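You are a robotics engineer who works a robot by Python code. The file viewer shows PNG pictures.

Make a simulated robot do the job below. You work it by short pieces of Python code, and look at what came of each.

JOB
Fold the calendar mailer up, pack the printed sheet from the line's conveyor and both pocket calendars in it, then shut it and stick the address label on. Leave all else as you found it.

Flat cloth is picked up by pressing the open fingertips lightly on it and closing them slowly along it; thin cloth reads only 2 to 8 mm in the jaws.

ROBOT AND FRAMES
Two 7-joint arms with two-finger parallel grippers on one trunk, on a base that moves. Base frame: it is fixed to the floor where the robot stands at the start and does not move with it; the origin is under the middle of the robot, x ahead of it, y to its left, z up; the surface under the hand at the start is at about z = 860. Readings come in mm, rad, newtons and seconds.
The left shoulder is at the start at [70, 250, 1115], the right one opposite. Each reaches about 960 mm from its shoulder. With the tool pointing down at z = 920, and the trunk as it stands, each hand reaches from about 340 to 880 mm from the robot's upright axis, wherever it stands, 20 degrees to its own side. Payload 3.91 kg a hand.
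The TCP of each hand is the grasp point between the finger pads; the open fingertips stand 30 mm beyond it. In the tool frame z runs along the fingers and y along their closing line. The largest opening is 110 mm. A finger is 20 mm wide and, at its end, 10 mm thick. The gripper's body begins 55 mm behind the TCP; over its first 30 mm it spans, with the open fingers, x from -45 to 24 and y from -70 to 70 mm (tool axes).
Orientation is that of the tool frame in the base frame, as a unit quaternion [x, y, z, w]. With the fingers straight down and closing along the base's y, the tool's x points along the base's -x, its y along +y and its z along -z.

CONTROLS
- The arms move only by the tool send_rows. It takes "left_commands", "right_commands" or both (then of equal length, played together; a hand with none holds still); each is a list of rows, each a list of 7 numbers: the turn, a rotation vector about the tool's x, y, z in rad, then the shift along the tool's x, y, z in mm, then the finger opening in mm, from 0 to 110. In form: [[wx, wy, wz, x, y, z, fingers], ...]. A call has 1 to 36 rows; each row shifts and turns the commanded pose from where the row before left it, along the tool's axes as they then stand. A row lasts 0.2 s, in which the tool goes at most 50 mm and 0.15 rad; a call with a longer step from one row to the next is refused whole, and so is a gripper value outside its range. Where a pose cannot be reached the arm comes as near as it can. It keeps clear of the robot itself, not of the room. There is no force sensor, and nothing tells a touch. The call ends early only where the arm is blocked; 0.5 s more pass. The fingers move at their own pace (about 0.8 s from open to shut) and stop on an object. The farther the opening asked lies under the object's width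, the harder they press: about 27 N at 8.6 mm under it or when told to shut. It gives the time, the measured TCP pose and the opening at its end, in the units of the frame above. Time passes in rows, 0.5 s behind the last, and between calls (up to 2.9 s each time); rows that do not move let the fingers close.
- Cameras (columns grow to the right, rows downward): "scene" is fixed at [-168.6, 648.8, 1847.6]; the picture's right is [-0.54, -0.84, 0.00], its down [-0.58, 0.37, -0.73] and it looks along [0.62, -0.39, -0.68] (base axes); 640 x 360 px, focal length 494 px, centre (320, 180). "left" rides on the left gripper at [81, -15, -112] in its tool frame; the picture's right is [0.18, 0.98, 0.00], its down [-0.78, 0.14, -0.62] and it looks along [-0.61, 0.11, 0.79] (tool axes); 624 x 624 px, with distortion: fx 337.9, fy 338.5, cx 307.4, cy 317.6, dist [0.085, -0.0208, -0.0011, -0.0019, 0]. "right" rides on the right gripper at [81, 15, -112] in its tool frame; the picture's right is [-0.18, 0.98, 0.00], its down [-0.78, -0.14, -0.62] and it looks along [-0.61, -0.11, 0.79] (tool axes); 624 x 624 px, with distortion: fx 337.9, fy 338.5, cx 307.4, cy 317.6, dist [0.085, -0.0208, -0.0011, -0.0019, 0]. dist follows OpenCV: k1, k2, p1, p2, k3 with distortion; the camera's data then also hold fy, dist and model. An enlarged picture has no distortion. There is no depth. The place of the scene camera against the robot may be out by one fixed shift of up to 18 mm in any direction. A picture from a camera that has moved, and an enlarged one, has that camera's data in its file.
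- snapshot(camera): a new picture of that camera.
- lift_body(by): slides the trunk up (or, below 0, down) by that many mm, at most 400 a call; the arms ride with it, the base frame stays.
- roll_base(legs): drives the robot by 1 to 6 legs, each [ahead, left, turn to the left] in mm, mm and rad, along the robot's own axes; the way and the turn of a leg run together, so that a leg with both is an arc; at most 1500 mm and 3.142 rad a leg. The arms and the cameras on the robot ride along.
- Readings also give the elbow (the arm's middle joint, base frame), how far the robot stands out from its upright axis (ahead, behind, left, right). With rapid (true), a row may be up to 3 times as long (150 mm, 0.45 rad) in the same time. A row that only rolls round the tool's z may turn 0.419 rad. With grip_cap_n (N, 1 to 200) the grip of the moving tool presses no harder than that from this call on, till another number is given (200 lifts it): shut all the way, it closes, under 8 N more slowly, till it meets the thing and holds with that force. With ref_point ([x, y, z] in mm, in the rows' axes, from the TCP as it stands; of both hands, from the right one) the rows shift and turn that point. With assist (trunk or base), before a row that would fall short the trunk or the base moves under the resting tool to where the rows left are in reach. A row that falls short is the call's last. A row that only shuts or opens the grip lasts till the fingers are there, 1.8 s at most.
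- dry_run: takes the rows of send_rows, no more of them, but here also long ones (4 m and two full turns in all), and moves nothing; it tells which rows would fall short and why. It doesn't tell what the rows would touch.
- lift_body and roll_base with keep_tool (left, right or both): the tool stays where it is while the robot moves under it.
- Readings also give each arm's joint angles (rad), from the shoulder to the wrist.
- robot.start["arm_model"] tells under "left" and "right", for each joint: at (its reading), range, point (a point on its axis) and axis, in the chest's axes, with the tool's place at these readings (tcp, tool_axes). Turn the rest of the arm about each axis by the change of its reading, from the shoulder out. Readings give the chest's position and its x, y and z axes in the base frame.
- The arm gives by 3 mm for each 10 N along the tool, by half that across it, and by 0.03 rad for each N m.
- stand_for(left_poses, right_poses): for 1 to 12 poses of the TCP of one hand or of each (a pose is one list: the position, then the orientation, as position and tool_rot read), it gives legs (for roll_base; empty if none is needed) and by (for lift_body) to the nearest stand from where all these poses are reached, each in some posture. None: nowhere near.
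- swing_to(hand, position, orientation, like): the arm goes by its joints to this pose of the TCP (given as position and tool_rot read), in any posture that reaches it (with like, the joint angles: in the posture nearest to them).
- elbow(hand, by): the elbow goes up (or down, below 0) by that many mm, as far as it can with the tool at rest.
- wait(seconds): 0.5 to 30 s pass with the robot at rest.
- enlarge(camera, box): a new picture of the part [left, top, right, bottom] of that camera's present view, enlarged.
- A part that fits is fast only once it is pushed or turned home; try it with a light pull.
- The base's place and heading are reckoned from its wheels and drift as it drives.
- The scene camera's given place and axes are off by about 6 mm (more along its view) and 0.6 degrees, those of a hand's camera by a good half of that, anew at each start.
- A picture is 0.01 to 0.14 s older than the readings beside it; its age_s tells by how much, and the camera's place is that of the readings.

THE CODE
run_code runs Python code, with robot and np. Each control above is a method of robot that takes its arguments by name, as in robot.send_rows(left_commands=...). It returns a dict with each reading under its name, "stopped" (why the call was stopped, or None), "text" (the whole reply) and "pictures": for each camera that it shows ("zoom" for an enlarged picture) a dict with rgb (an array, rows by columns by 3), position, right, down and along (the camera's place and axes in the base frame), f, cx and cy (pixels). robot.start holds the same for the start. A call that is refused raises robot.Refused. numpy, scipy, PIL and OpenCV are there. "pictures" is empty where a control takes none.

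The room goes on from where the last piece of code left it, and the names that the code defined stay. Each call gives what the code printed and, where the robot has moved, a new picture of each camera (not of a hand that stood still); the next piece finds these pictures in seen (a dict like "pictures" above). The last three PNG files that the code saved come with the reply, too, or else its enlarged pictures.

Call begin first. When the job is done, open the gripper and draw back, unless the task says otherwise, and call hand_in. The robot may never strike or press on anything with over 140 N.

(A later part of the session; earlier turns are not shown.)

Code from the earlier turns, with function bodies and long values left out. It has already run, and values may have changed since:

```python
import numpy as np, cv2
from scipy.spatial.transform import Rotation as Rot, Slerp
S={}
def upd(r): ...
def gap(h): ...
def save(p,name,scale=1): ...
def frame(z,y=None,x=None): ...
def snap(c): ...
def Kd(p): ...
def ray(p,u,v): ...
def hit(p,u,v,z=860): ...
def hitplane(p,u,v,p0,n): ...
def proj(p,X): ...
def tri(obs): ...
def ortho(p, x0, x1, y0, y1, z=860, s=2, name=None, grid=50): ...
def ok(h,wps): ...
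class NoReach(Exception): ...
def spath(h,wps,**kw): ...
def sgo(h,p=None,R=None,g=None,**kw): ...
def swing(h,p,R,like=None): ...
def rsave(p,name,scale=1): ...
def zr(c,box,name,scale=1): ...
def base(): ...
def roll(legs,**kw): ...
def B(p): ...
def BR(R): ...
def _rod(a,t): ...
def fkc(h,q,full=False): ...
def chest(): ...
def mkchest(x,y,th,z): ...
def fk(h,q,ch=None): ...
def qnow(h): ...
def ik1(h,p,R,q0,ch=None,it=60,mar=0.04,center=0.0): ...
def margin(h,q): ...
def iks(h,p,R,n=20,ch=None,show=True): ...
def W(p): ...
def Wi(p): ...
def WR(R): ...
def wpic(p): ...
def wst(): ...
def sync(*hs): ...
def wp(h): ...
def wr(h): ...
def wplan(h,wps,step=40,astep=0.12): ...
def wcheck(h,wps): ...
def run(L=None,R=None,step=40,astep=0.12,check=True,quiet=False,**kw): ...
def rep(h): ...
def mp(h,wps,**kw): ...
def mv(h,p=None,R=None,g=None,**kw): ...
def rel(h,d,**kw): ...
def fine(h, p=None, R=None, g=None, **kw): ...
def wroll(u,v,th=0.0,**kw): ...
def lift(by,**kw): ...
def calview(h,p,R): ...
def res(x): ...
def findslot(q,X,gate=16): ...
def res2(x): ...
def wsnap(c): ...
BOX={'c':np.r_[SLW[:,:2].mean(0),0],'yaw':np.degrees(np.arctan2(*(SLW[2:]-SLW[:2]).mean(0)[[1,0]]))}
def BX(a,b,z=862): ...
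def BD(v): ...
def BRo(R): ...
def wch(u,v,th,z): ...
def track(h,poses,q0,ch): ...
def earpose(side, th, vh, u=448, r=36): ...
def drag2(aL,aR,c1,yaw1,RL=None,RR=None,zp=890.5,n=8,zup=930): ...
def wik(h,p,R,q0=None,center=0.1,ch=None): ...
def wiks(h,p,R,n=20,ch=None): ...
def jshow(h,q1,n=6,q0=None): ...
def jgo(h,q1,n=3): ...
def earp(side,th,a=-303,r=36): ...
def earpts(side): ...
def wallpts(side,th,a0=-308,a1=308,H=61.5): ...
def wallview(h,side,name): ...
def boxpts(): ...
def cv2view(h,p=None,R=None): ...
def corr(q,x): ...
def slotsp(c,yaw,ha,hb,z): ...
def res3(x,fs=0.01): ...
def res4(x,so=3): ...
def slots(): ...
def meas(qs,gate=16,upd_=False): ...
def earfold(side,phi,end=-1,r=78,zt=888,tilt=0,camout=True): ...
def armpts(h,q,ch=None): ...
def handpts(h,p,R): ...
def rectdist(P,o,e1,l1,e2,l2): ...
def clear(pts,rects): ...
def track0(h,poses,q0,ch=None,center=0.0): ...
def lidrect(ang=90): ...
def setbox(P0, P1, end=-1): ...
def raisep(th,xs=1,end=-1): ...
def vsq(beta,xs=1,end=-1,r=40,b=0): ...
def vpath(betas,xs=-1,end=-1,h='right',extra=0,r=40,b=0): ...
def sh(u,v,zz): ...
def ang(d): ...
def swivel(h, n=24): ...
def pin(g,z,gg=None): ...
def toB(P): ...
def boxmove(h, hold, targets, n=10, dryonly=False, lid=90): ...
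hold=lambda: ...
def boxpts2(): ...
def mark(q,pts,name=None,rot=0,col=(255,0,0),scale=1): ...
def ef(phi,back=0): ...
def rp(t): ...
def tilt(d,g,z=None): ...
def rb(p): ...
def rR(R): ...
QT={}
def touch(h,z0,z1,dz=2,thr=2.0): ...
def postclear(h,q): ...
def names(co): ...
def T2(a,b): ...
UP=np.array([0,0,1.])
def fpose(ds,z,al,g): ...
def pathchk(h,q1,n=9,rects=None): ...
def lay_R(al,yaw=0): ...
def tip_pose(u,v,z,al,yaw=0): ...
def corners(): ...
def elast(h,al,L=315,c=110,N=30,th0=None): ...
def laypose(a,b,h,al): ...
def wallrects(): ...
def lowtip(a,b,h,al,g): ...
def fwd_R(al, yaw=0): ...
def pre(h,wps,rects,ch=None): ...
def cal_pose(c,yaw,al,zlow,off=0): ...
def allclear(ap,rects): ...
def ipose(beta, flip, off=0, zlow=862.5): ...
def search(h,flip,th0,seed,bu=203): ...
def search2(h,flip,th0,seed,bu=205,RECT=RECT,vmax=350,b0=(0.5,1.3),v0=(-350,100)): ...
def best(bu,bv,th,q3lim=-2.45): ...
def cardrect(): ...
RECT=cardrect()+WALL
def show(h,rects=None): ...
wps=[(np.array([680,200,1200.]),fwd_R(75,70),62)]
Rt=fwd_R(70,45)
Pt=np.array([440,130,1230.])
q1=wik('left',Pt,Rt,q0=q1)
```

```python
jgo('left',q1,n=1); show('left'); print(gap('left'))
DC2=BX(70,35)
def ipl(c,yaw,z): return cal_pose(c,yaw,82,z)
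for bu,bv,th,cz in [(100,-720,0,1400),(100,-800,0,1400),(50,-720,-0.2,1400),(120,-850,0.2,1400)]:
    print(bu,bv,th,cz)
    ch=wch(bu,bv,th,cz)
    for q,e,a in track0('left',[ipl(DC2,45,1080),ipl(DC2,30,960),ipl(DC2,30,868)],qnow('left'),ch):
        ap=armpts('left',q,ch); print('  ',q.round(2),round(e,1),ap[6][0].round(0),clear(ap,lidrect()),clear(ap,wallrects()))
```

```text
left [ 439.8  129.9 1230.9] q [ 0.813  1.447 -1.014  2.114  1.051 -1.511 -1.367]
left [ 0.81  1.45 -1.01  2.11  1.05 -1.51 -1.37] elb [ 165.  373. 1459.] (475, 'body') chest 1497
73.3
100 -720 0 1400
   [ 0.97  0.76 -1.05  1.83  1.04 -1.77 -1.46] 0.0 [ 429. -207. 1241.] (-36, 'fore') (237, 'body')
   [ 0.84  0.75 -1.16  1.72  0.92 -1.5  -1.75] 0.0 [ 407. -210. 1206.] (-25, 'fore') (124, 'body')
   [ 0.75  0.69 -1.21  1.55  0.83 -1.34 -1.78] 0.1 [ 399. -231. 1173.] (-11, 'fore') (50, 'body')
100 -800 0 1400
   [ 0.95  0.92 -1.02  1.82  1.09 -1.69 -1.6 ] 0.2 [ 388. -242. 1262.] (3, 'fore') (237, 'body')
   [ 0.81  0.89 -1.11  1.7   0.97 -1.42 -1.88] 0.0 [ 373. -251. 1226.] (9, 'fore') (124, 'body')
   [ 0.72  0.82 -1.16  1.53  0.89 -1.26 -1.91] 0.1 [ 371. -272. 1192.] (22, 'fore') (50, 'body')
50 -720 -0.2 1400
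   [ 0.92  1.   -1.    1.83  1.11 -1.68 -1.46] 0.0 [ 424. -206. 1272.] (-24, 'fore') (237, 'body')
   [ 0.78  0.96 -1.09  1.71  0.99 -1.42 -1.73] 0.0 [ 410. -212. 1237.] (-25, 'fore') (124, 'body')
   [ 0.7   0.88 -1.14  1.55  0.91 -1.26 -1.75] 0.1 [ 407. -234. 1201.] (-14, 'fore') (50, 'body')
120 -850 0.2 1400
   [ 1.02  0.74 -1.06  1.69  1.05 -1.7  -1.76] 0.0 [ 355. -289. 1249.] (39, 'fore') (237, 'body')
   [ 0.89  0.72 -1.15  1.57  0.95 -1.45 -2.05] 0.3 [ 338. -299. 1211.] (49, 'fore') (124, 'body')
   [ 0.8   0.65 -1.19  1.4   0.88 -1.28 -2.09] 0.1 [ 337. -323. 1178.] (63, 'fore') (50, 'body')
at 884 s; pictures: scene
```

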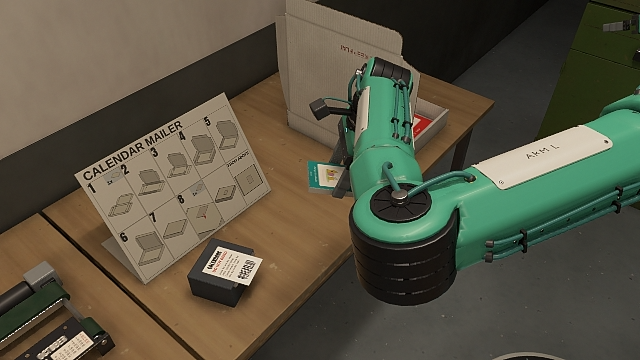

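```python
for bu,bv,th,cz in [(150,-1000,0.45,1400),(200,-1080,0.6,1400),(150,-1000,0.3,1400),(250,-1130,0.7,1400)]:
    print(bu,bv,th,cz)
    ch=wch(bu,bv,th,cz)
    for q,e,a in track0('left',[ipl(BX(90,100),75,1080),ipl(DC2,70,1000),ipl(DC2,70,868)],qnow('left'),ch):
        ap=armpts('left',q,ch); print('  ',q.round(2),round(e,1),ap[6][0].round(0),clear(ap,lidrect()),clear(ap,wallrects()))
```

```text
150 -1000 0.45 1400
   [ 1.07  0.53 -1.07  1.5   0.98 -1.77 -1.48] 0.0 [ 314. -442. 1241.] (166, 'cam') (235, 'body')
   [ 1.03  0.52 -1.11  1.26  0.94 -1.55 -1.74] 0.0 [ 308. -447. 1226.] (101, 'cam') (160, 'body')
   [ 0.91  0.42 -1.16  1.    0.87 -1.31 -1.82] 0.0 [ 317. -485. 1181.] (101, 'cam') (47, 'body')
200 -1080 0.6 1400
   [ 1.1   0.49 -1.09  1.41  0.98 -1.72 -1.67] 0.0 [ 296. -511. 1248.] (166, 'cam') (235, 'body')
   [ 1.07  0.44 -1.12  1.11  0.95 -1.5  -1.95] 0.0 [ 307. -524. 1234.] (101, 'cam') (160, 'body')
   [ 0.97  0.32 -1.16  0.81  0.9  -1.25 -2.04] 0.0 [ 327. -566. 1190.] (101, 'cam') (47, 'body')
150 -1000 0.3 1400
   [ 1.    0.75 -1.02  1.65  1.04 -1.76 -1.41] 0.0 [ 322. -417. 1248.] (148, 'fore') (235, 'body')
   [ 0.95  0.75 -1.06  1.42  0.99 -1.54 -1.67] 0.0 [ 313. -419. 1233.] (101, 'cam') (160, 'body')
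   [ 0.83  0.64 -1.11  1.18  0.91 -1.31 -1.72] 0.0 [ 321. -453. 1185.] (101, 'cam') (47, 'body')
250 -1130 0.7 1400
   [ 1.12  0.48 -1.09  1.37  0.99 -1.7  -1.79] 0.0 [ 293. -555. 1251.] (166, 'cam') (235, 'body')
   [ 1.09  0.41 -1.13  1.04  0.96 -1.48 -2.07] 0.0 [ 314. -571. 1238.] (101, 'cam') (160, 'body')
   [ 0.99  0.28 -1.16  0.72  0.92 -1.22 -2.18] 0.0 [ 342. -613. 1195.] (102, 'cam') (47, 'body')
at 884 s; pictures: none, as the robot has not moved
```

```python
wroll(-160,-230,0.0); sync('left','right')
wps=[(rb([520,270,1150]),rR(fwd_R(75,55)),62)]
pre('left',wps,RECT+lidrect()); mp('left',wps); show('left',lidrect())
wroll(-160,-1000,0.0); wst()
```

```text
base W [-160.172 -227.948] 0.006
   [ 0.84  0.86 -1.12  2.    0.86 -1.73 -1.19] 0.0 0.0 elb [ 119.  309. 1319.] (258, 'body') low 1249
left [ 360.1   45.6 1149.5] err [ 1.9  0.4 -0.5] aerr [ 0.002  0.    -0.   ] gap 73.3 t 888.3
left [ 0.84  0.86 -1.12  2.01  0.86 -1.74 -1.18] elb [ 120.  311. 1324.] (258, 'body') chest 1497
base W [ -166.339 -1003.153] -0.003
left [ 353.089 -727.542 1149.7  ] z [ 0.146  0.212 -0.966] y [ 0.821 -0.571 -0.002] gap 73.3 q [ 0.84   0.86  -1.122  2.007  0.859 -1.737 -1.18 ]
right [  367.131 -1480.473  1240.8  ] z [ 0.826 -0.255 -0.502] y [-0.293 -0.956  0.004] gap 110.1 q [ 0.705  1.51  -1.173  2.199  0.082 -0.946 -1.511]
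base [ -166.339 -1003.153] -0.002878958637635154 chest z 1496.5
at 893 s; pictures: scene, right, left
```

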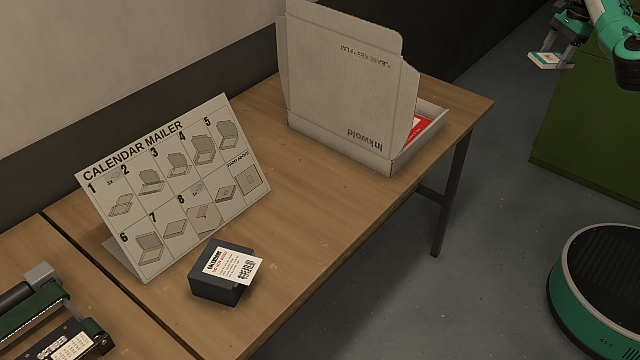

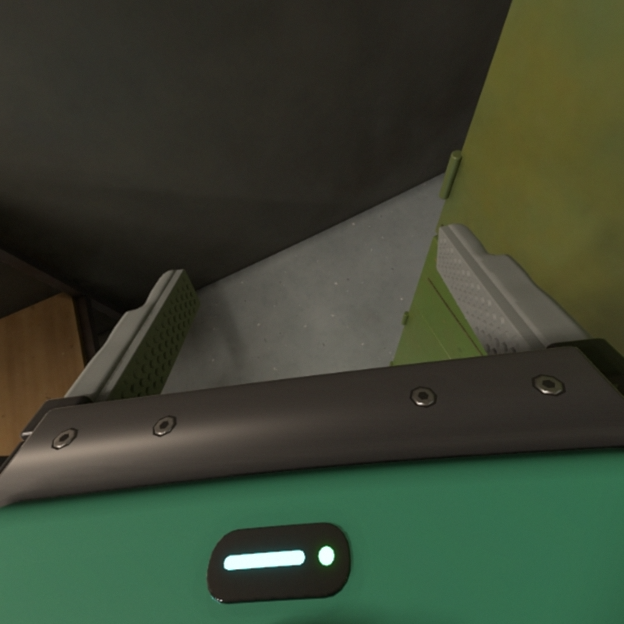

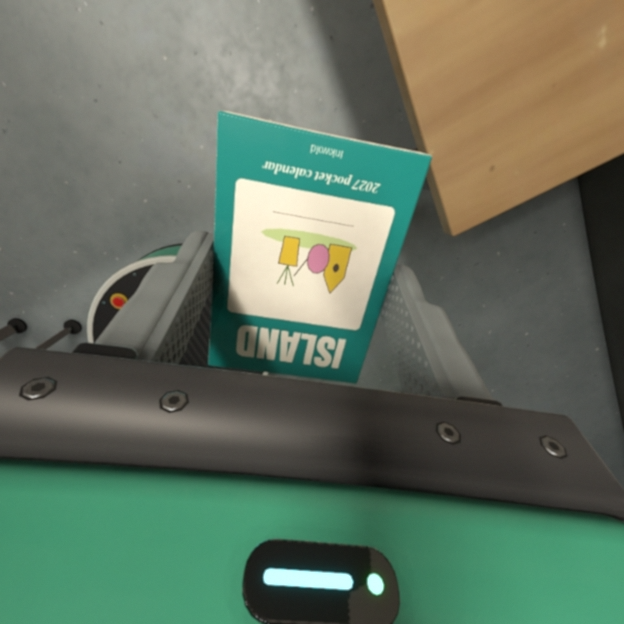

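```python
ps=wpic(snap('scene')); pr=wsnap('right')
print('scene bottom',[hit(ps,*px,z=0).round(0) for px in [(529,162),(620,200)]])
print(tri([(ps,529,162),(pr,388,367)]))
print('floor-wall',[hit(pr,*px,z=0).round(0) for px in [(200,290),(440,175)]])
print(Wi(S['right_elbow']),S['stands out'],pr['position'])
X=hit(ps,529,162,z=0)
print([hitplane(ps,*px,X,np.array([0,1.,0])).round(0) for px in [(587,3),(560,70)]])
print([hitplane(pr,*px,X,np.array([0,1.,0])).round(0) for px in [(510,3),(452,175),(405,318)]])
```

```text
scene bottom [array([  478., -1726.,     0.]), array([  -11., -1737.,     0.])]
(array([  511.949, -1696.724,    27.834]), [40.0, 40.0])
floor-wall [array([ 1242., -1071.,     0.]), array([ 1294., -2334.,     0.])]
[  -66.041 -1645.622  1470.   ] [582.0, 290.0, 621.0, 724.0] [  311.816 -1475.368  1360.188]
[array([  489., -1726.,   925.]), array([  496., -1726.,   587.])]
[array([  576., -1726.,  1162.]), array([  577., -1726.,   983.]), array([  577., -1726.,   466.])]
at 893 s; pictures: none, as the robot has not moved
```

```python
roll([[0,170,0]]); sync('left','right')
pr=wsnap('right'); save(pr,'r.png')
print(QT['right'])
pathchk('right',QT['right'],n=6)
```

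```text
base [  95.2   -842.3      0.316] t 894.5
[-0.071  0.414 -0.292  2.123 -0.247 -0.815 -2.501]
0.0 (624, 'upper') low 1234 tcp [  365. -1310.  1242.] elbow [  -61. -1482.  1466.] 
0.2 (632, 'upper') low 1213 tcp [  397. -1212.  1224.] elbow [  -19. -1463.  1392.] 
0.4 (629, 'upper') low 1199 tcp [  411. -1134.  1215.] elbow [   -4. -1427.  1311.] 
0.6 (618, 'upper') low 1164 tcp [  414. -1084.  1209.] elbow [  -15. -1376.  1234.] 
0.8 (599, 'upper') low 1100 tcp [  411. -1068.  1196.] elbow [  -50. -1312.  1170.] 
1.0 (575, 'upper') low 1057 tcp [  396. -1081.  1167.] elbow [ -102. -1239.  1127.]
at 895 s; pictures: scene, right, left, r.png
```

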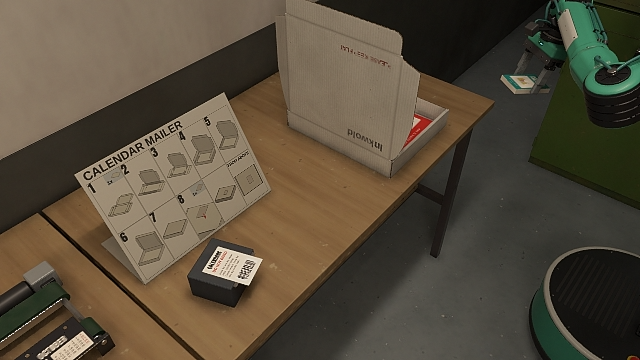

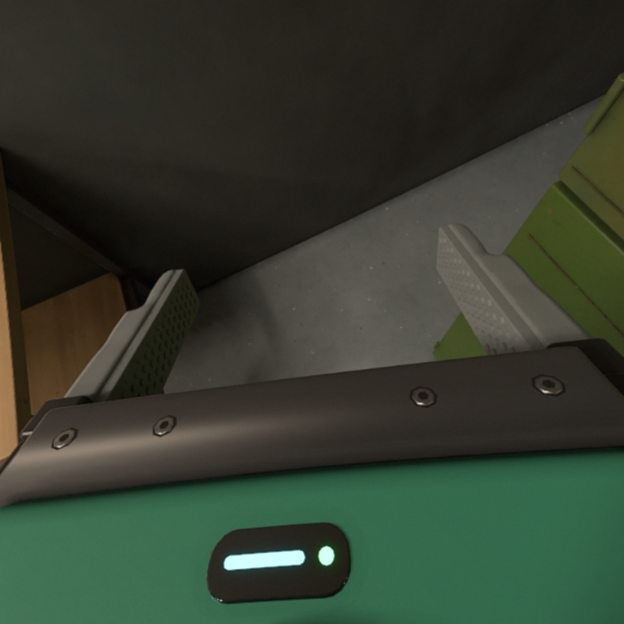

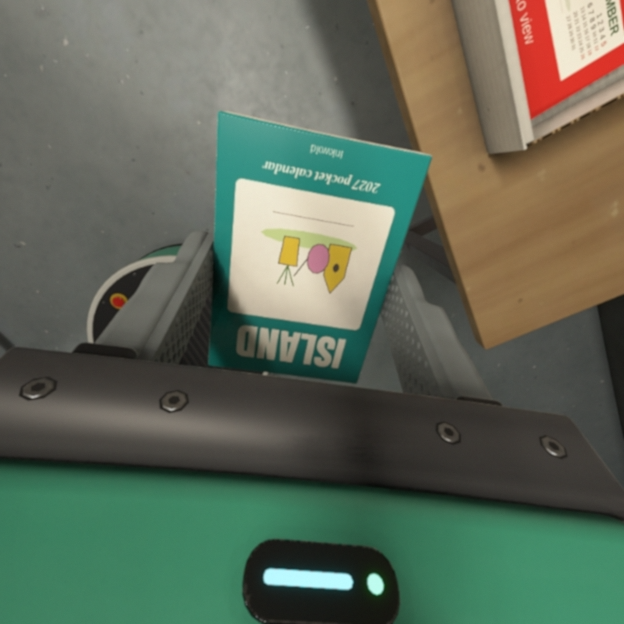

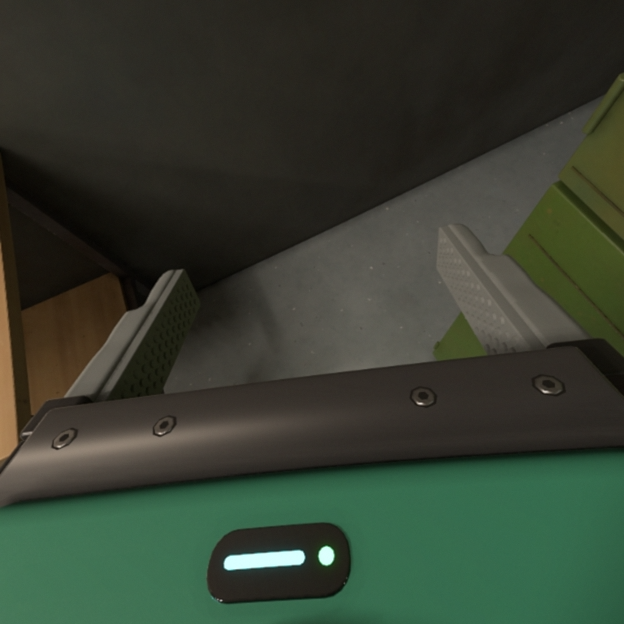

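```python
jgo('right',QT['right'],n=2)
upd(robot.elbow(hand='right',by=-90)); sync('right'); print(S['stands out'],Wi(S['right_elbow']))
wroll(150,-990,0.3); lift(-90); sync('left','right'); wst(); show('left',lidrect())
```

```text
right [  397.4 -1079.8  1167.2] q [ 0.115  0.752 -0.634  2.131 -0.372 -0.93  -2.005]
[594.0, 290.0, 624.0, 432.0] [ -118.094 -1190.809  1113.2  ]
base W [ 152.161 -988.371] 0.308
chest z 1405.9
left [ 563.75  -568.511 1059.9  ] z [ 0.076  0.245 -0.967] y [ 0.955 -0.297 -0.   ] gap 73.3 q [ 0.841  0.862 -1.122  2.009  0.86  -1.738 -1.18 ]
right [  762.758 -1058.304  1077.9  ] z [ 0.902  0.281 -0.328] y [ 0.299 -0.954  0.004] gap 110.1 q [-0.108  0.302 -0.202  2.135 -0.188 -0.789 -2.672]
base [ 152.257 -988.401] 0.30812104136236484 chest z 1405.9
left [ 0.84  0.86 -1.12  2.01  0.86 -1.74 -1.18] elb [ 256. -385. 1229.] (189, 'fore') chest 1406
at 905 s; pictures: scene, right, left
```

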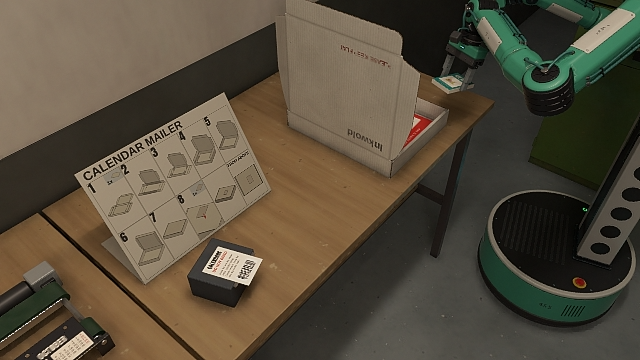

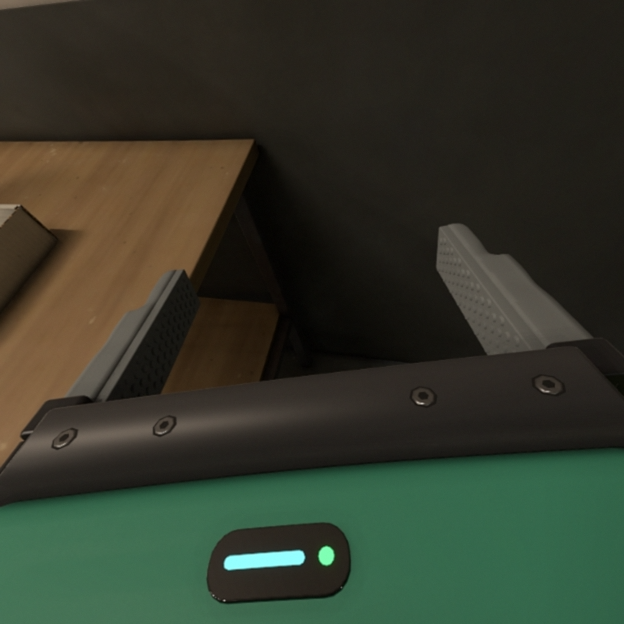

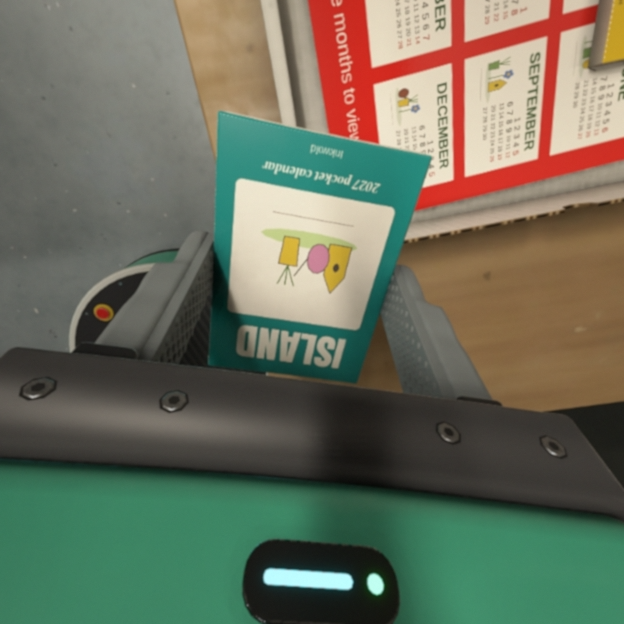

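```python
pl=wsnap('left'); pr=wsnap('right')
A=[hit(pl,*px,z=926) for px in [(260,2),(281,116)]]; Bw=[hit(pl,*px,z=924) for px in [(410,241),(560,208),(620,202)]]
print('near outer',[np.round(toB(x),1) for x in A],'front',[np.round(toB(x),1) for x in Bw])
print('far corner',np.round(toB(hit(pr,21,205,z=926)),1))
ortho(pl,520,860,-640,-400,z=925,s=3,name='o.png')
```

```text
near outer [array([195.1,   4.2, 926. ]), array([193.7,  57.6, 926. ])] front [array([112.7, 150. , 924. ]), array([  5.9, 145.3, 924. ]), array([-34.9, 148.7, 924. ])]
far corner [-204.1  151.1  926. ]
at 905 s; pictures: o.png
```

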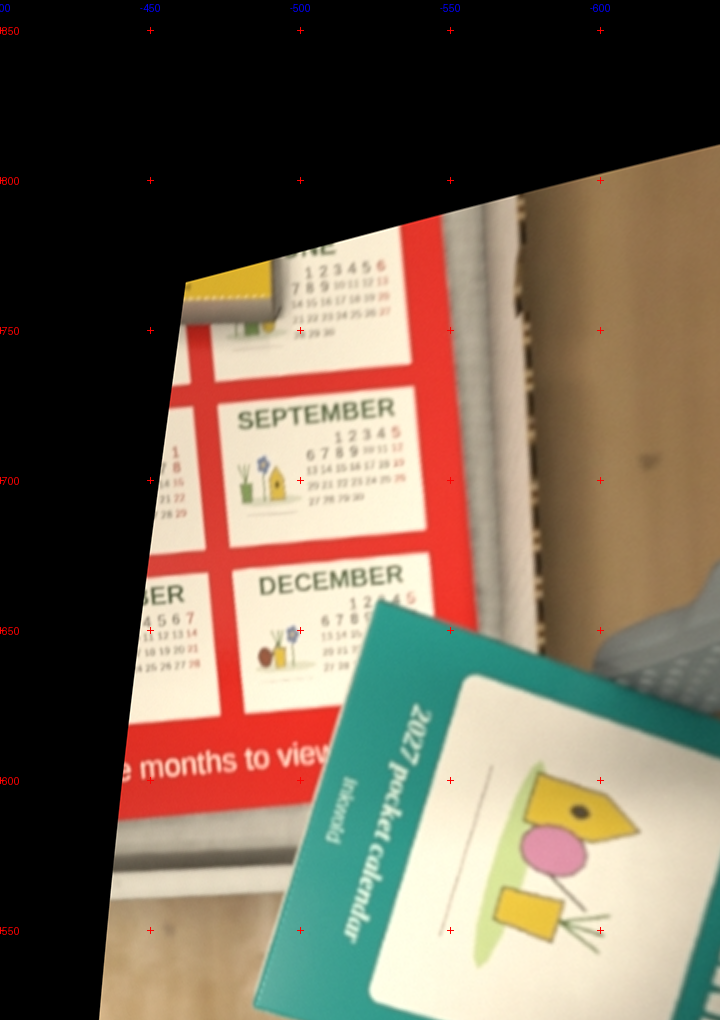

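```python
BOX['c']=np.array([760.,-411.,0]); BOX['yaw']=182.4
DC2=BX(72,35)
wps=[ipl(DC2,85,1000)+(62,),ipl(DC2,88,900)+(62,)]
pre('left',wps,lidrect()+wallrects())
mp('left',wps,step=25); show('left',lidrect()+wallrects())
pa=wsnap('left'); save(pa,'a.png')
P=ipl(DC2,88,876); mv('left',P[0],P[1],62,step=10)
P=ipl(DC2,88,867.5); fine('left',P[0],P[1],62)
mv('left',g=94)
P=ipl(DC2,88,930); mv('left',P[0],P[1],100,step=15)
P=cal_pose(BX(10,110),90,55,1080); pre('left',[P],lidrect()); mv('left',P[0],P[1],110,step=30)
```

```text
[ 0.96  0.7  -1.05  1.34  0.97 -1.57 -1.44] 0.0 0.0 elb [ 322. -417. 1234.] (101, 'cam') low 1164
   [ 0.87  0.62 -1.09  1.16  0.91 -1.4  -1.43] 0.2 0.0 elb [ 328. -443. 1198.] (74, 'body') low 1071
left [ 690.7 -455.3  932.2] err [ 1.3 -2.2  1.1] aerr [ 0.002  0.002 -0.004] gap 73.3 t 908.6
left [ 0.86  0.62 -1.07  1.19  0.89 -1.42 -1.42] elb [ 327. -440. 1196.] (77, 'body') chest 1406
left [ 688.3 -454.6  907. ] err [-1.1 -1.5 -0.1] aerr [ 0.002  0.002 -0.004] gap 73.3 t 909.7
left [ 689.9 -452.6  898.6] err [0.5 0.5 0. ] aerr [-0.003 -0.002 -0.001] gap 73.3 t 910.9
left [ 689.5 -453.1  897.1] err [ 0.1  0.  -1.5] aerr [-0.002  0.003  0.008] gap 94.4 t 911.5
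left [ 689.5 -453.5  959.5] err [ 0.1 -0.3 -1.6] aerr [-0.002  0.003  0.008] gap 100.1 t 913.0
   [ 1.15  0.44 -1.26  1.32  0.62 -1.88 -1.15] 0.1 0.0 elb [ 423. -482. 1264.] (170, 'upper') low 1194
left [ 754.6 -538.4 1109.9] err [-0.   0.1 -0.4] aerr [ 0.001 -0.005  0.002] gap 110.0 t 915.0
at 915 s; pictures: scene, left, a.png
```

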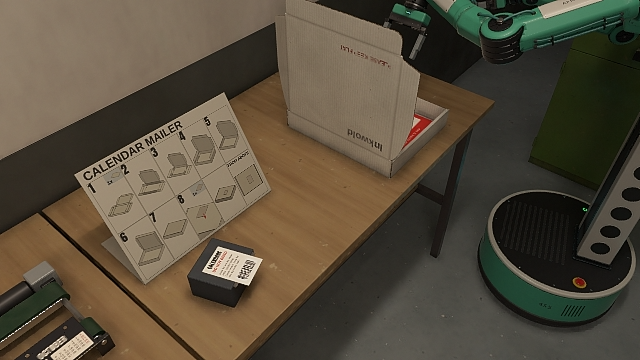

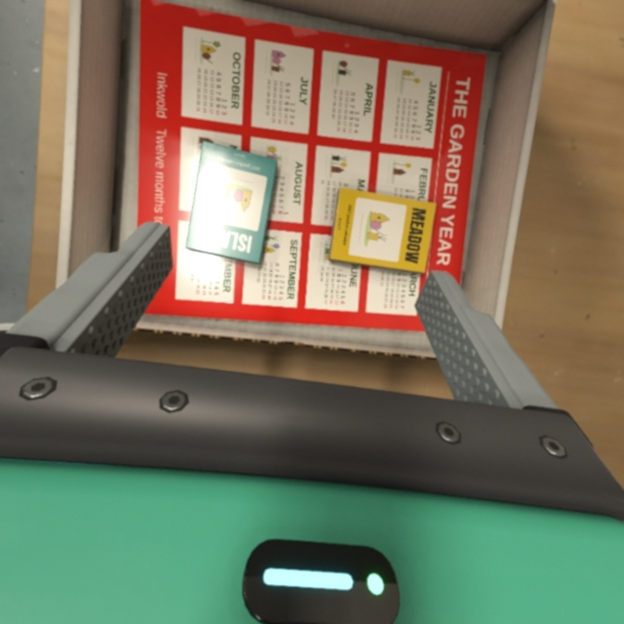

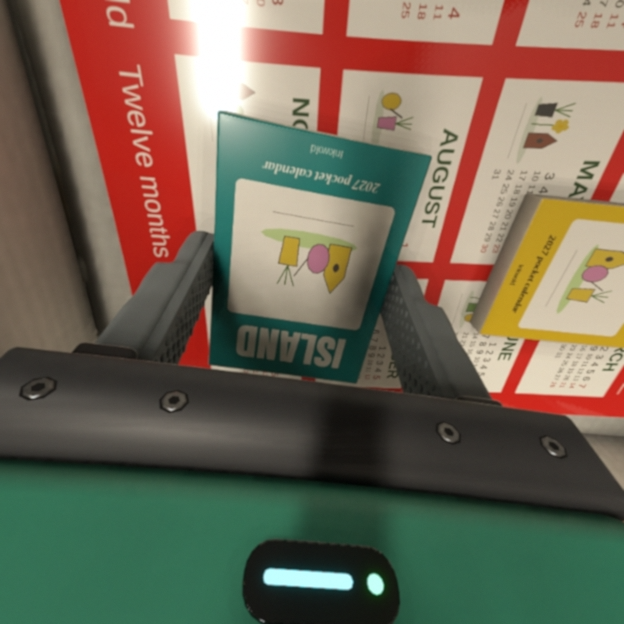

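```python
pl=wsnap('left')
packed=pl
ortho(pl,530,990,-610,-220,z=926,s=2.2,name='o.png')
mark(pl,[BX(sa*a,sb*165.5,926) for sa in(1,-1) for sb in(1,-1) for a in (200,190.7)]+[BX(200,0,926),BX(-200,0,926),BX(0,165.5,923.5)],'m.png')
```

```text
at 915 s; pictures: o.png, m.png
```

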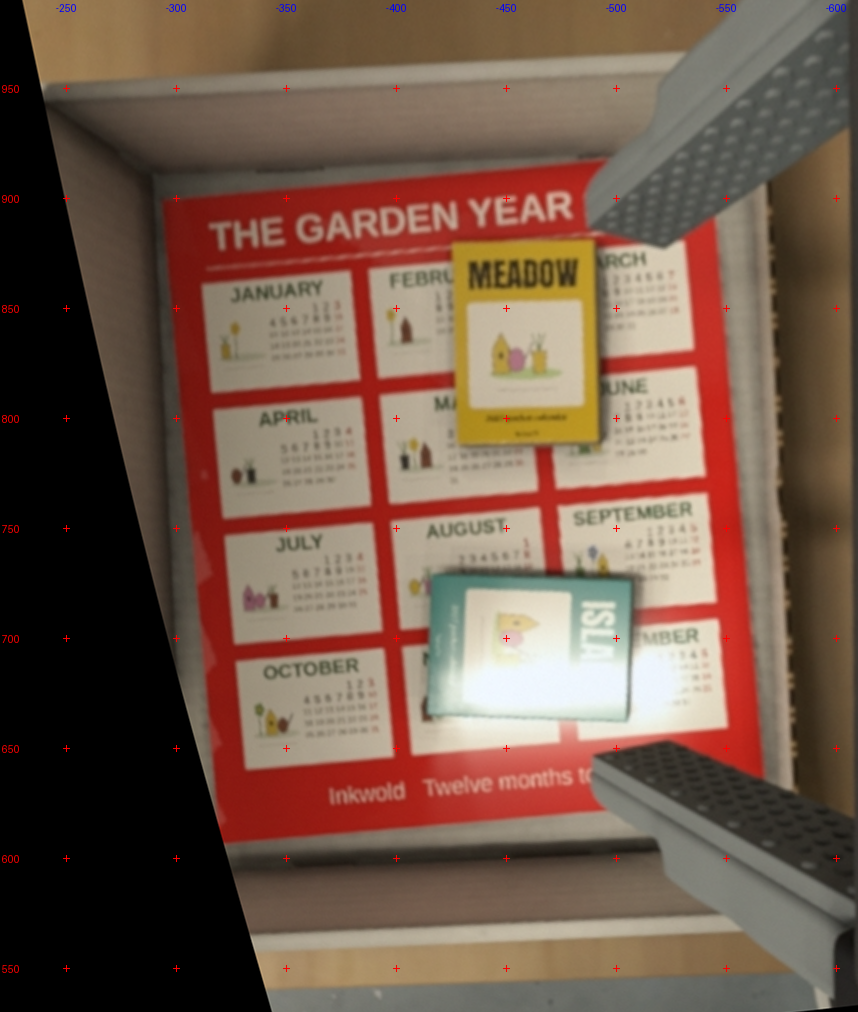

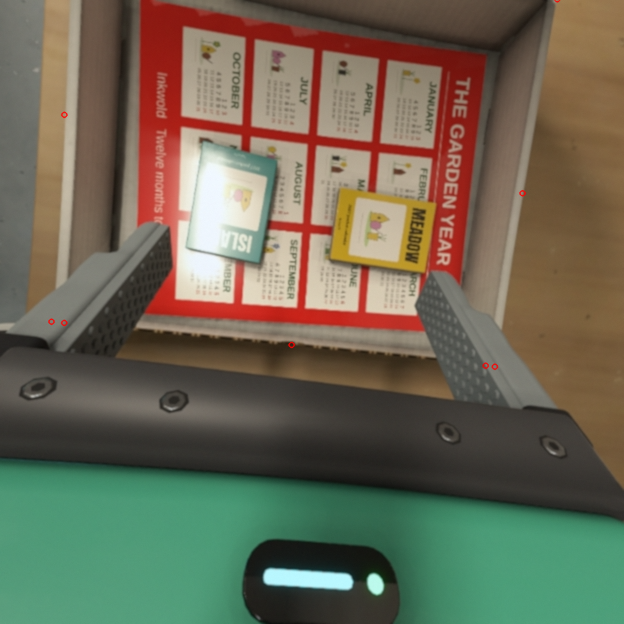

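```python
BOX['c']=np.array([761.2,-411.,0]); BOX['yaw']=182.6
B0=dict(BOX); B1=dict(c=np.array([692.,-530,0]),yaw=90.)
def boxat(t):
    s=t**1.6
    BOX['c']=B0['c']+(B1['c']-B0['c'])*np.array([s,t,0]); BOX['yaw']=B0['yaw']+(B1['yaw']-B0['yaw'])*t
def pinchwall(z=924,g=45):
    return (BX(195.3,50,z),frame([0,0,-1],x=BD([0,-1,0])),g)
q=qnow('left'); TURN=[]
for t in np.linspace(0,1,9):
    boxat(t); P=pinchwall(g=0); TURN.append(P)
    q,e,a=track0('left',[P[:2]],q)[0]; ap=armpts('left',q)
    print(round(t,2),P[0].round(0),q.round(2),round(e,1),clear(ap,lidrect()),clear(armpts('right',qnow('right')),lidrect()),'min u',round(min(BX(sa*200,sb*166)[0] for sa in(1,-1) for sb in(1,-1))))
boxat(0)
```

```text
0.0 [ 568. -470.  924.] [ 0.64  0.88 -0.99  1.55  1.02 -1.37 -1.27] 0.0 (95, 'cam') (758, 'body') min u 554
0.12 [ 558. -445.  924.] [ 0.65  0.92 -1.01  1.53  1.06 -1.33 -1.51] 0.0 (95, 'cam') (752, 'body') min u 535
0.25 [ 553. -419.  924.] [ 0.66  0.95 -1.03  1.49  1.1  -1.3  -1.77] 0.0 (95, 'cam') (720, 'body') min u 508
0.38 [ 555. -394.  924.] [ 0.69  0.96 -1.04  1.43  1.13 -1.28 -2.03] 0.0 (95, 'cam') (664, 'body') min u 489
0.5 [ 563. -372.  924.] [ 0.72  0.95 -1.06  1.36  1.16 -1.27 -2.3 ] 0.0 (95, 'cam') (595, 'body') min u 479
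0.62 [ 576. -353.  924.] [ 0.77  0.92 -1.07  1.27  1.18 -1.27 -2.56] 0.0 (95, 'cam') (521, 'body') min u 478
0.75 [ 595. -340.  924.] [ 0.81  0.88 -1.09  1.17  1.2  -1.27 -2.81] 0.0 (95, 'cam') (444, 'body') min u 486
0.88 [ 617. -334.  924.] [ 1.22  0.86 -1.81  1.1   1.57 -1.01 -2.96] 4.3 (98, 'cam') (365, 'body') min u 503
1.0 [ 642. -335.  924.] [ 1.42  0.85 -2.13  1.14  1.61 -0.89 -2.96] 41.5 (125, 'cam') (287, 'body') min u 526
at 915 s; pictures: none, as the robot has not moved
```

```python
def pinchwall(z=924,g=45):
    return (BX(195.3,50,z),frame([0,0,-1],x=BD([0,1,0])),g)
boxat(0)
wps=[(BX(150,80,1060),frame([0,0,-1],x=BD([0.5,-0.85,0])),45),(BX(195,70,1050),frame([0,0,-1],x=BD([1,0,0])),45),pinchwall(1000)]
pre('left',wps,lidrect()); mp('left',wps)
q=qnow('left'); TURN=[]
for t in np.linspace(0,1,9):
    boxat(t); P=pinchwall(g=0); TURN.append(P)
    q,e,a=track0('left',[P[:2]],q)[0]; ap=armpts('left',q)
    print(round(t,2),P[0].round(0),q.round(2),round(e,1),clear(ap,lidrect()))
boxat(0)
pl=wsnap('left'); mark(pl,[BX(a,b,926) for a in (200,190.7) for b in (-160,-80,0,50,100)],'m.png')
```

```text
[ 0.73  0.78 -0.76  1.66  1.02 -1.74 -0.7 ] 0.0 0.0 elb [ 259. -409. 1198.] (145, 'cam') low 1128
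   [ 0.53  0.79 -0.56  1.78  0.95 -1.8   0.3 ] 0.1 0.0 elb [ 214. -416. 1169.] (162, 'fore') low 1099
   [ 0.37  0.59 -0.29  1.68  0.68 -1.85  1.63] 0.0 0.0 elb [ 209. -479. 1102.] (163, 'fore') low 1032
left [ 568.9 -470.6  998.1] err [ 0.6 -0.8 -1.9] aerr [0.    0.003 0.003] gap 44.6 t 921.4
0.0 [ 568. -470.  924.] [ 0.32  0.57 -0.34  1.55  0.63 -1.68  1.59] 0.1 (165, 'fore')
0.12 [ 558. -445.  924.] [ 0.32  0.64 -0.36  1.53  0.7  -1.64  1.37] 0.0 (166, 'fore')
0.25 [ 553. -419.  924.] [ 0.34  0.69 -0.38  1.49  0.75 -1.6   1.15] 0.0 (166, 'fore')
0.38 [ 555. -394.  924.] [ 0.38  0.73 -0.42  1.43  0.8  -1.56  0.92] 0.0 (166, 'fore')
0.5 [ 563. -372.  924.] [ 0.43  0.75 -0.46  1.35  0.83 -1.53  0.68] 0.0 (166, 'fore')
0.62 [ 576. -353.  924.] [ 0.5   0.75 -0.51  1.26  0.86 -1.5   0.44] 0.0 (166, 'fore')
0.75 [ 595. -340.  924.] [ 0.58  0.73 -0.56  1.16  0.87 -1.48  0.2 ] 0.0 (166, 'fore')
0.88 [ 617. -334.  924.] [ 0.65  0.69 -0.61  1.06  0.88 -1.46 -0.03] 0.0 (166, 'fore')
1.0 [ 642. -335.  924.] [ 0.73  0.65 -0.66  0.96  0.88 -1.44 -0.25] 0.0 (166, 'fore')
at 921 s; pictures: scene, left, m.png
```

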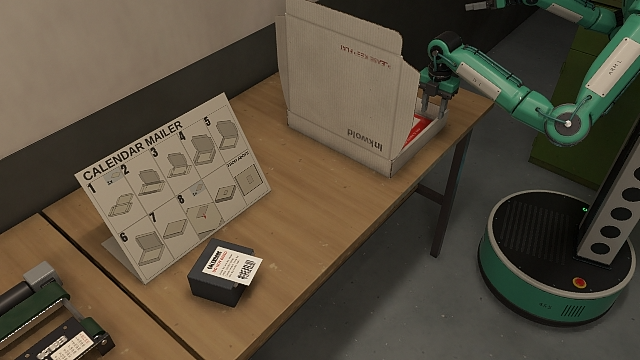

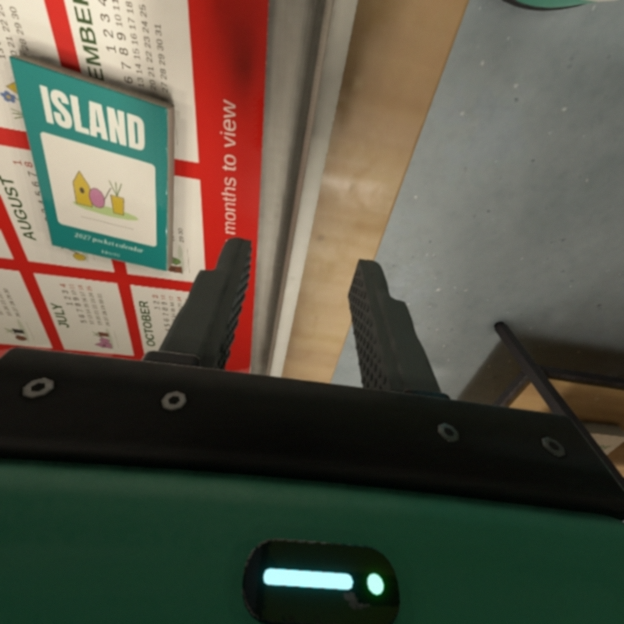

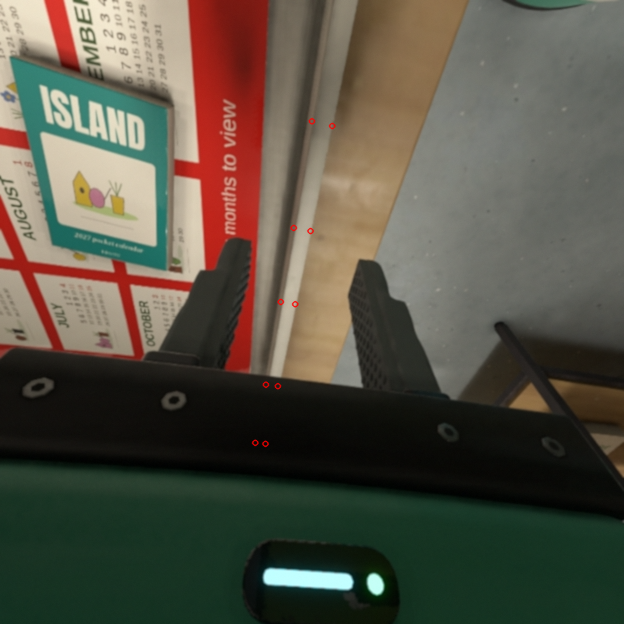

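```python
boxat(0); P=pinchwall(927); fine('left',P[0],P[1],40)
mv('left',g=16); mv('left',g=0)
TURN=[]
for t in np.linspace(0,1,13):
    boxat(t); TURN.append(pinchwall(927,0))
mp('left',TURN[1:5],step=8,astep=0.03); boxat(4/12)
pl=wsnap('left'); mark(pl,[BX(a,b,926) for a in (200,190.7) for b in (-160,-80,0,50,100)],'m.png')
```

```text
left [ 567.6 -470.7  925.1] err [-0.8 -0.9 -1.9] aerr [0.    0.003 0.003] gap 39.9 t 922.7
left [ 566.2 -470.1  926.1] err [-2.2 -0.3 -0.9] aerr [0.    0.003 0.003] gap 15.7 t 923.3
left [ 566.4 -470.1  926.2] err [-2.  -0.3 -0.8] aerr [ 0.002 -0.003  0.001] gap 9.1 t 923.9
left [ 551.2 -403.1  926.3] err [-2.4 -0.9 -0.7] aerr [-0.001 -0.003  0.016] gap 9.7 t 928.4
at 928 s; pictures: scene, left, m.png
```

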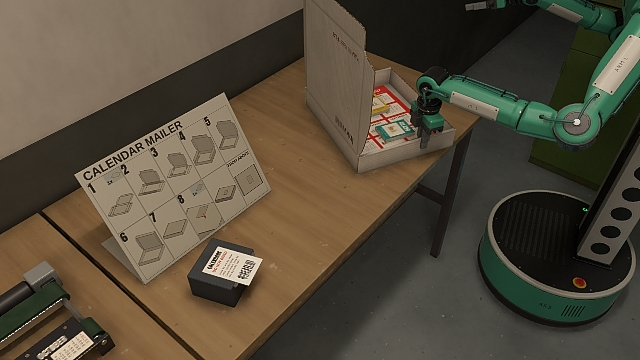

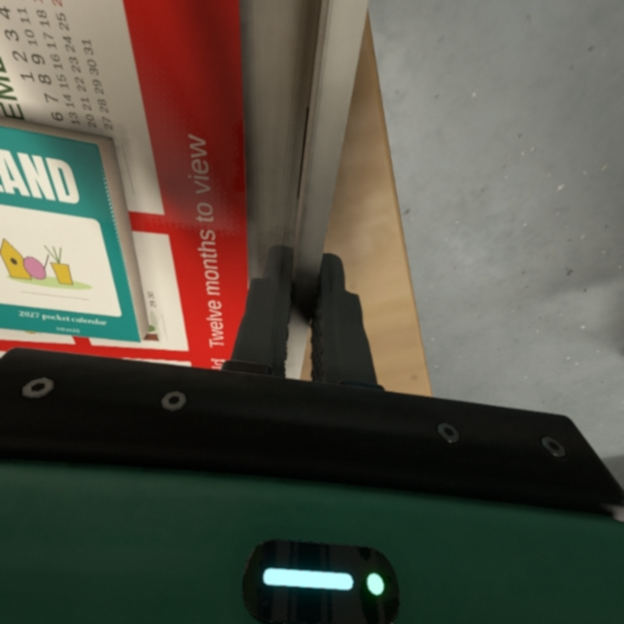

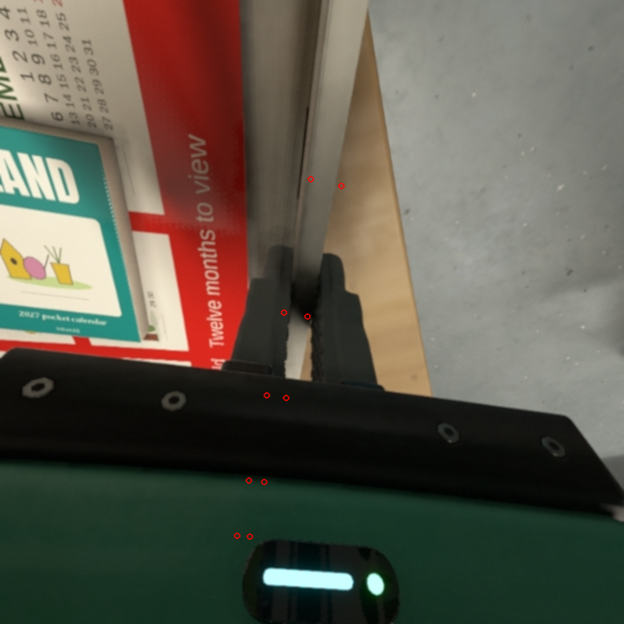

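```python
boxat(1); Pend=pinchwall(927,0)
Pover=(Pend[0],Rot.from_rotvec([0,0,np.radians(-3.3)])*Pend[1],0)
mp('left',TURN[5:]+[Pover],step=8,astep=0.03)
mv('left',Pend[0],Pend[1],0)
mv('left',g=40)
mv('left',Pend[0]+UP*90,Pend[1],60,step=20)
pl=wsnap('left'); mark(pl,[BX(a,b,926) for a in (200,190.7) for b in (-160,-80,0,50,100,165)],'m.png')
```

```text
left [ 639.9 -334.6  926.5] err [-2.1  0.1 -0.5] aerr [-0.002  0.     0.013] gap 8.9 t 937.9
left [ 639.2 -336.   926.4] err [-2.8 -1.3 -0.6] aerr [-0.002 -0.002 -0.017] gap 8.9 t 938.4
left [ 639.7 -336.   926.5] err [-2.3 -1.3 -0.5] aerr [ 0.003 -0.009  0.006] gap 39.9 t 939.6
left [ 639.9 -334.1 1016.6] err [-2.1  0.6 -0.4] aerr [ 0.003 -0.009  0.006] gap 60.1 t 940.9
at 941 s; pictures: scene, left, m.png
```

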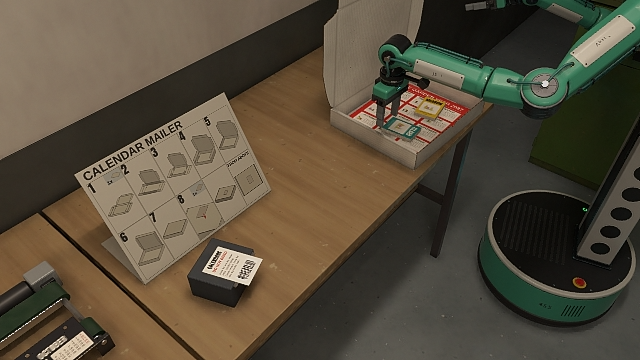

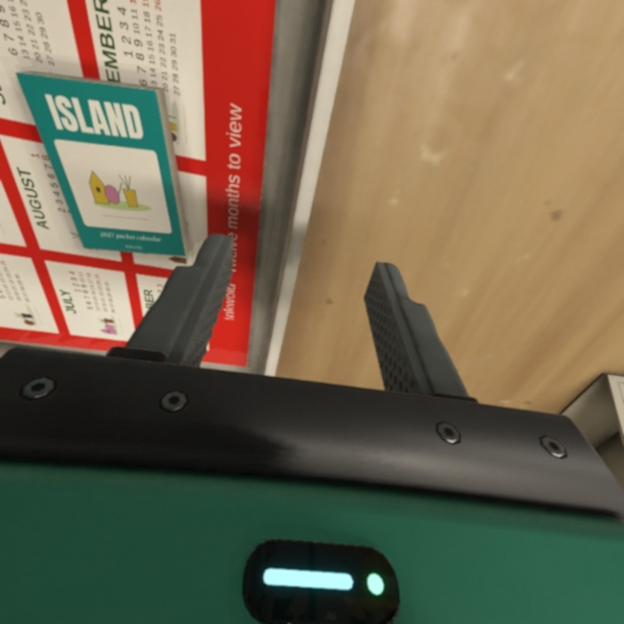

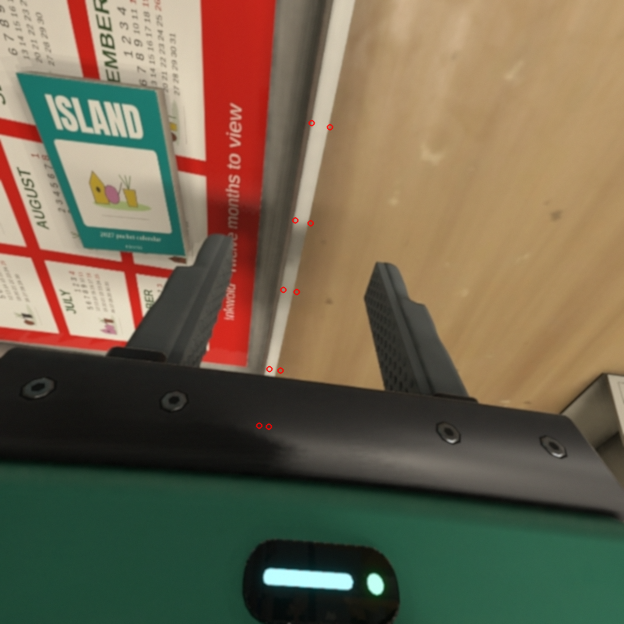

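```python
mv('left',np.array([600,-360,1100.]),None,110)
wroll(30,-530,0.0); sync('left','right'); wst()
wps=[(np.array([630,-200,1130.]),fwd_R(75,100),110),(np.array([620,-280,1200.]),fwd_R(45,30),110),(np.array([620,-330,1250.]),fwd_R(5,-15),110)]
pre('left',wps,lidrect()+cardrect()); mp('left',wps)
wps=[(np.array([620,-730,1250.]),fwd_R(5,15),110)]
pre('right',wps,lidrect()); mp('right',wps)
pl=wsnap('left'); pr=wsnap('right')
```

```text
left [ 597.1 -361.4 1098.4] err [-2.9 -1.4 -1.6] aerr [ 0.001 -0.008  0.006] gap 109.8 t 941.9
base W [  31.655 -525.252] 0.007
left [ 639.81   -59.494 1097.9  ] z [ 0.007 -0.004 -1.   ] y [ 0.294  0.956 -0.002] gap 109.8 q [ 0.705  0.873 -0.532  1.503  1.021 -1.792 -0.017]
right [ 591.914 -775.435 1076.7  ] z [ 0.945 -0.002 -0.327] y [ 0.    -1.     0.005] gap 110.1 q [-0.11   0.302 -0.201  2.133 -0.188 -0.785 -2.672]
base [  31.655 -525.252] 0.007121041362364855 chest z 1406.4
   [ 1.    0.75 -0.99  1.66  1.   -1.97 -0.7 ] 0.0 0.0 elb [ 358.  -15. 1251.] (151, 'body') low 1181
   [ 1.22  0.8  -1.37  2.1   0.55 -1.78 -1.47] 0.0 0.0 elb [ 373.   -1. 1311.] (228, 'body') low 1241
   [ 1.13  1.04 -1.52  2.26 -0.35 -0.96 -1.5 ] 0.2 0.001 elb [ 297.   59. 1315.] (273, 'body') low 1219
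left [ 620.1 -330.2 1249.6] err [ 0.1 -0.2 -0.4] aerr [0.004 0.002 0.002] gap 109.8 t 952.4
   [ 0.17  0.45 -0.27  2.26  0.11 -0.81 -2.74] 0.0 0.0 elb [ 182. -947. 1057.] (273, 'body') low 987
right [ 620.1 -730.9 1249.1] err [ 0.1 -0.9 -0.9] aerr [0.002 0.003 0.003] gap 110.1 t 954.4
at 954 s; pictures: scene, right, left
```

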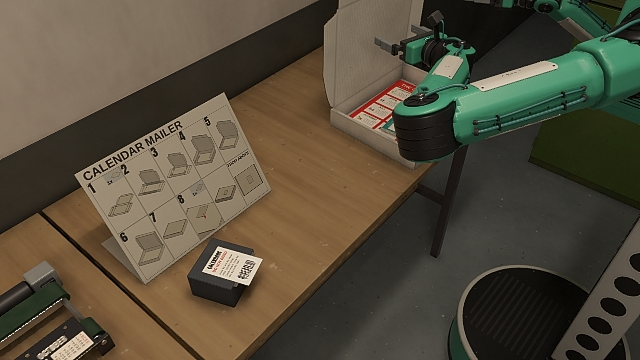

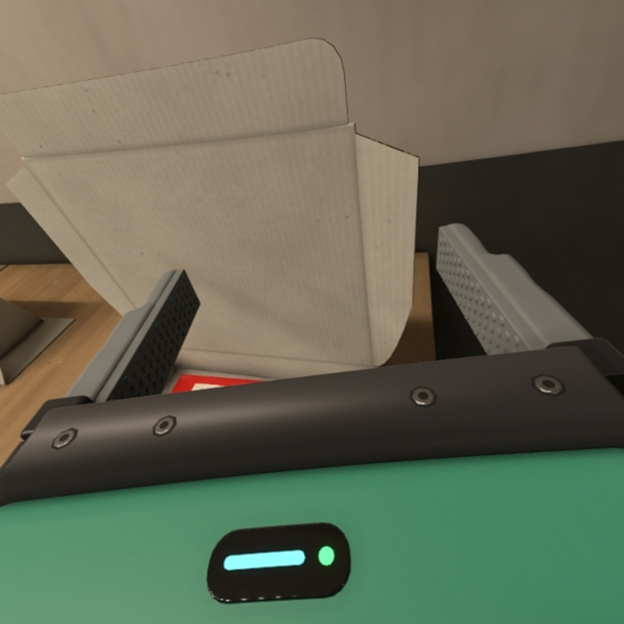

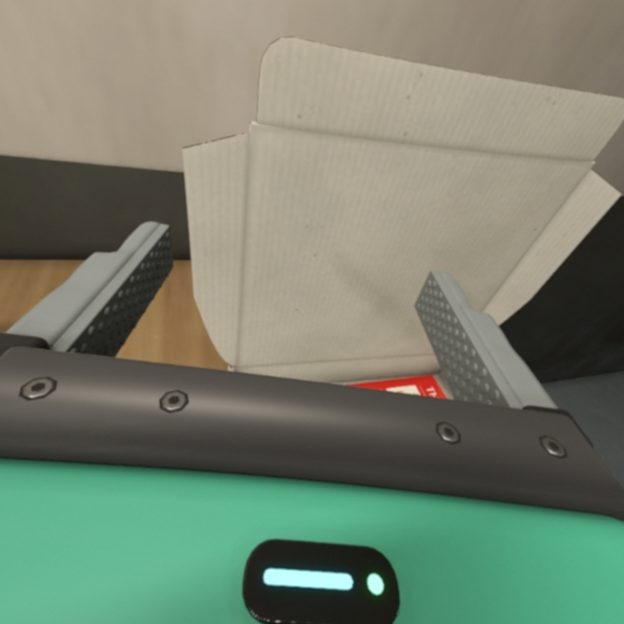

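```python
pts={'lid TL':((251,123),(22,157)),'lid TR':((596,161),(355,124)),'wingL top':((183,149),(6,184)),'wingR top':((620,195),(420,157)),'wingR low':((531,300),(413,300))}
TP={}
for n,(a,b) in pts.items():
    X,e=tri([(pl,)+a,(pr,)+b]); TP[n]=X; print(n,X.round(1),e,np.round(toB(X),1))
def orthoplane(p,o,e1,e2,r1,r2,s=2,name='o.png',grid=50):
    from PIL import Image,ImageDraw
    import cv2
    A=np.arange(r1[0],r1[1],1/s); Z=np.arange(r2[1],r2[0],-1/s)
    aa,zz=np.meshgrid(A,Z); X=o+aa.reshape(-1,1)*e1+zz.reshape(-1,1)*e2
    uv=np.asarray(proj(p,X)).reshape(len(Z),len(A),2).astype(np.float32)
    im=Image.fromarray(cv2.remap(p['rgb'],uv[...,0],uv[...,1],cv2.INTER_CUBIC)); d=ImageDraw.Draw(im)
    for a in range(int(np.ceil(r1[0]/grid)*grid),int(r1[1]),grid):
        d.text(((a-r1[0])*s-8,0),str(a),fill=(0,0,255))
        for z in range(int(np.ceil(r2[0]/grid)*grid),int(r2[1]),grid):
            x=(a-r1[0])*s; y=(r2[1]-z)*s; d.line([x-3,y,x+3,y],fill=(255,0,0)); d.line([x,y-3,x,y+3],fill=(255,0,0))
    for z in range(int(np.ceil(r2[0]/grid)*grid),int(r2[1]),grid): d.text((0,(r2[1]-z)*s-5),str(z),fill=(255,0,0))
    im.save(name)
uL=(TP['lid TL'][0]+TP['lid TR'][0])/2
orthoplane(pl,np.array([uL,0,0]),np.array([0,-1.,0]),UP,(250,810),(880,1340),s=1.8,name='o1.png')
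orthoplane(pr,np.array([uL,0,0]),np.array([0,-1.,0]),UP,(250,810),(880,1340),s=1.8,name='o2.png')
```

```text
lid TL [ 844.  -340.3 1247.5] [0.6, 0.6] [ 189.7 -152.  1247.5]
lid TR [ 837.5 -715.4 1249.5] [0.4, 0.4] [-185.4 -145.5 1249.5]
wingL top [ 844.  -286.5 1220.7] [0.0, 0.0] [ 243.5 -152.  1220.7]
wingR top [ 823.9 -767.1 1222.4] [1.3, 1.3] [-237.1 -131.9 1222.4]
wingR low [ 825.6 -767.8 1065.6] [5.3, 5.3] [-237.8 -133.6 1065.6]
at 954 s; pictures: o1.png, o2.png
```

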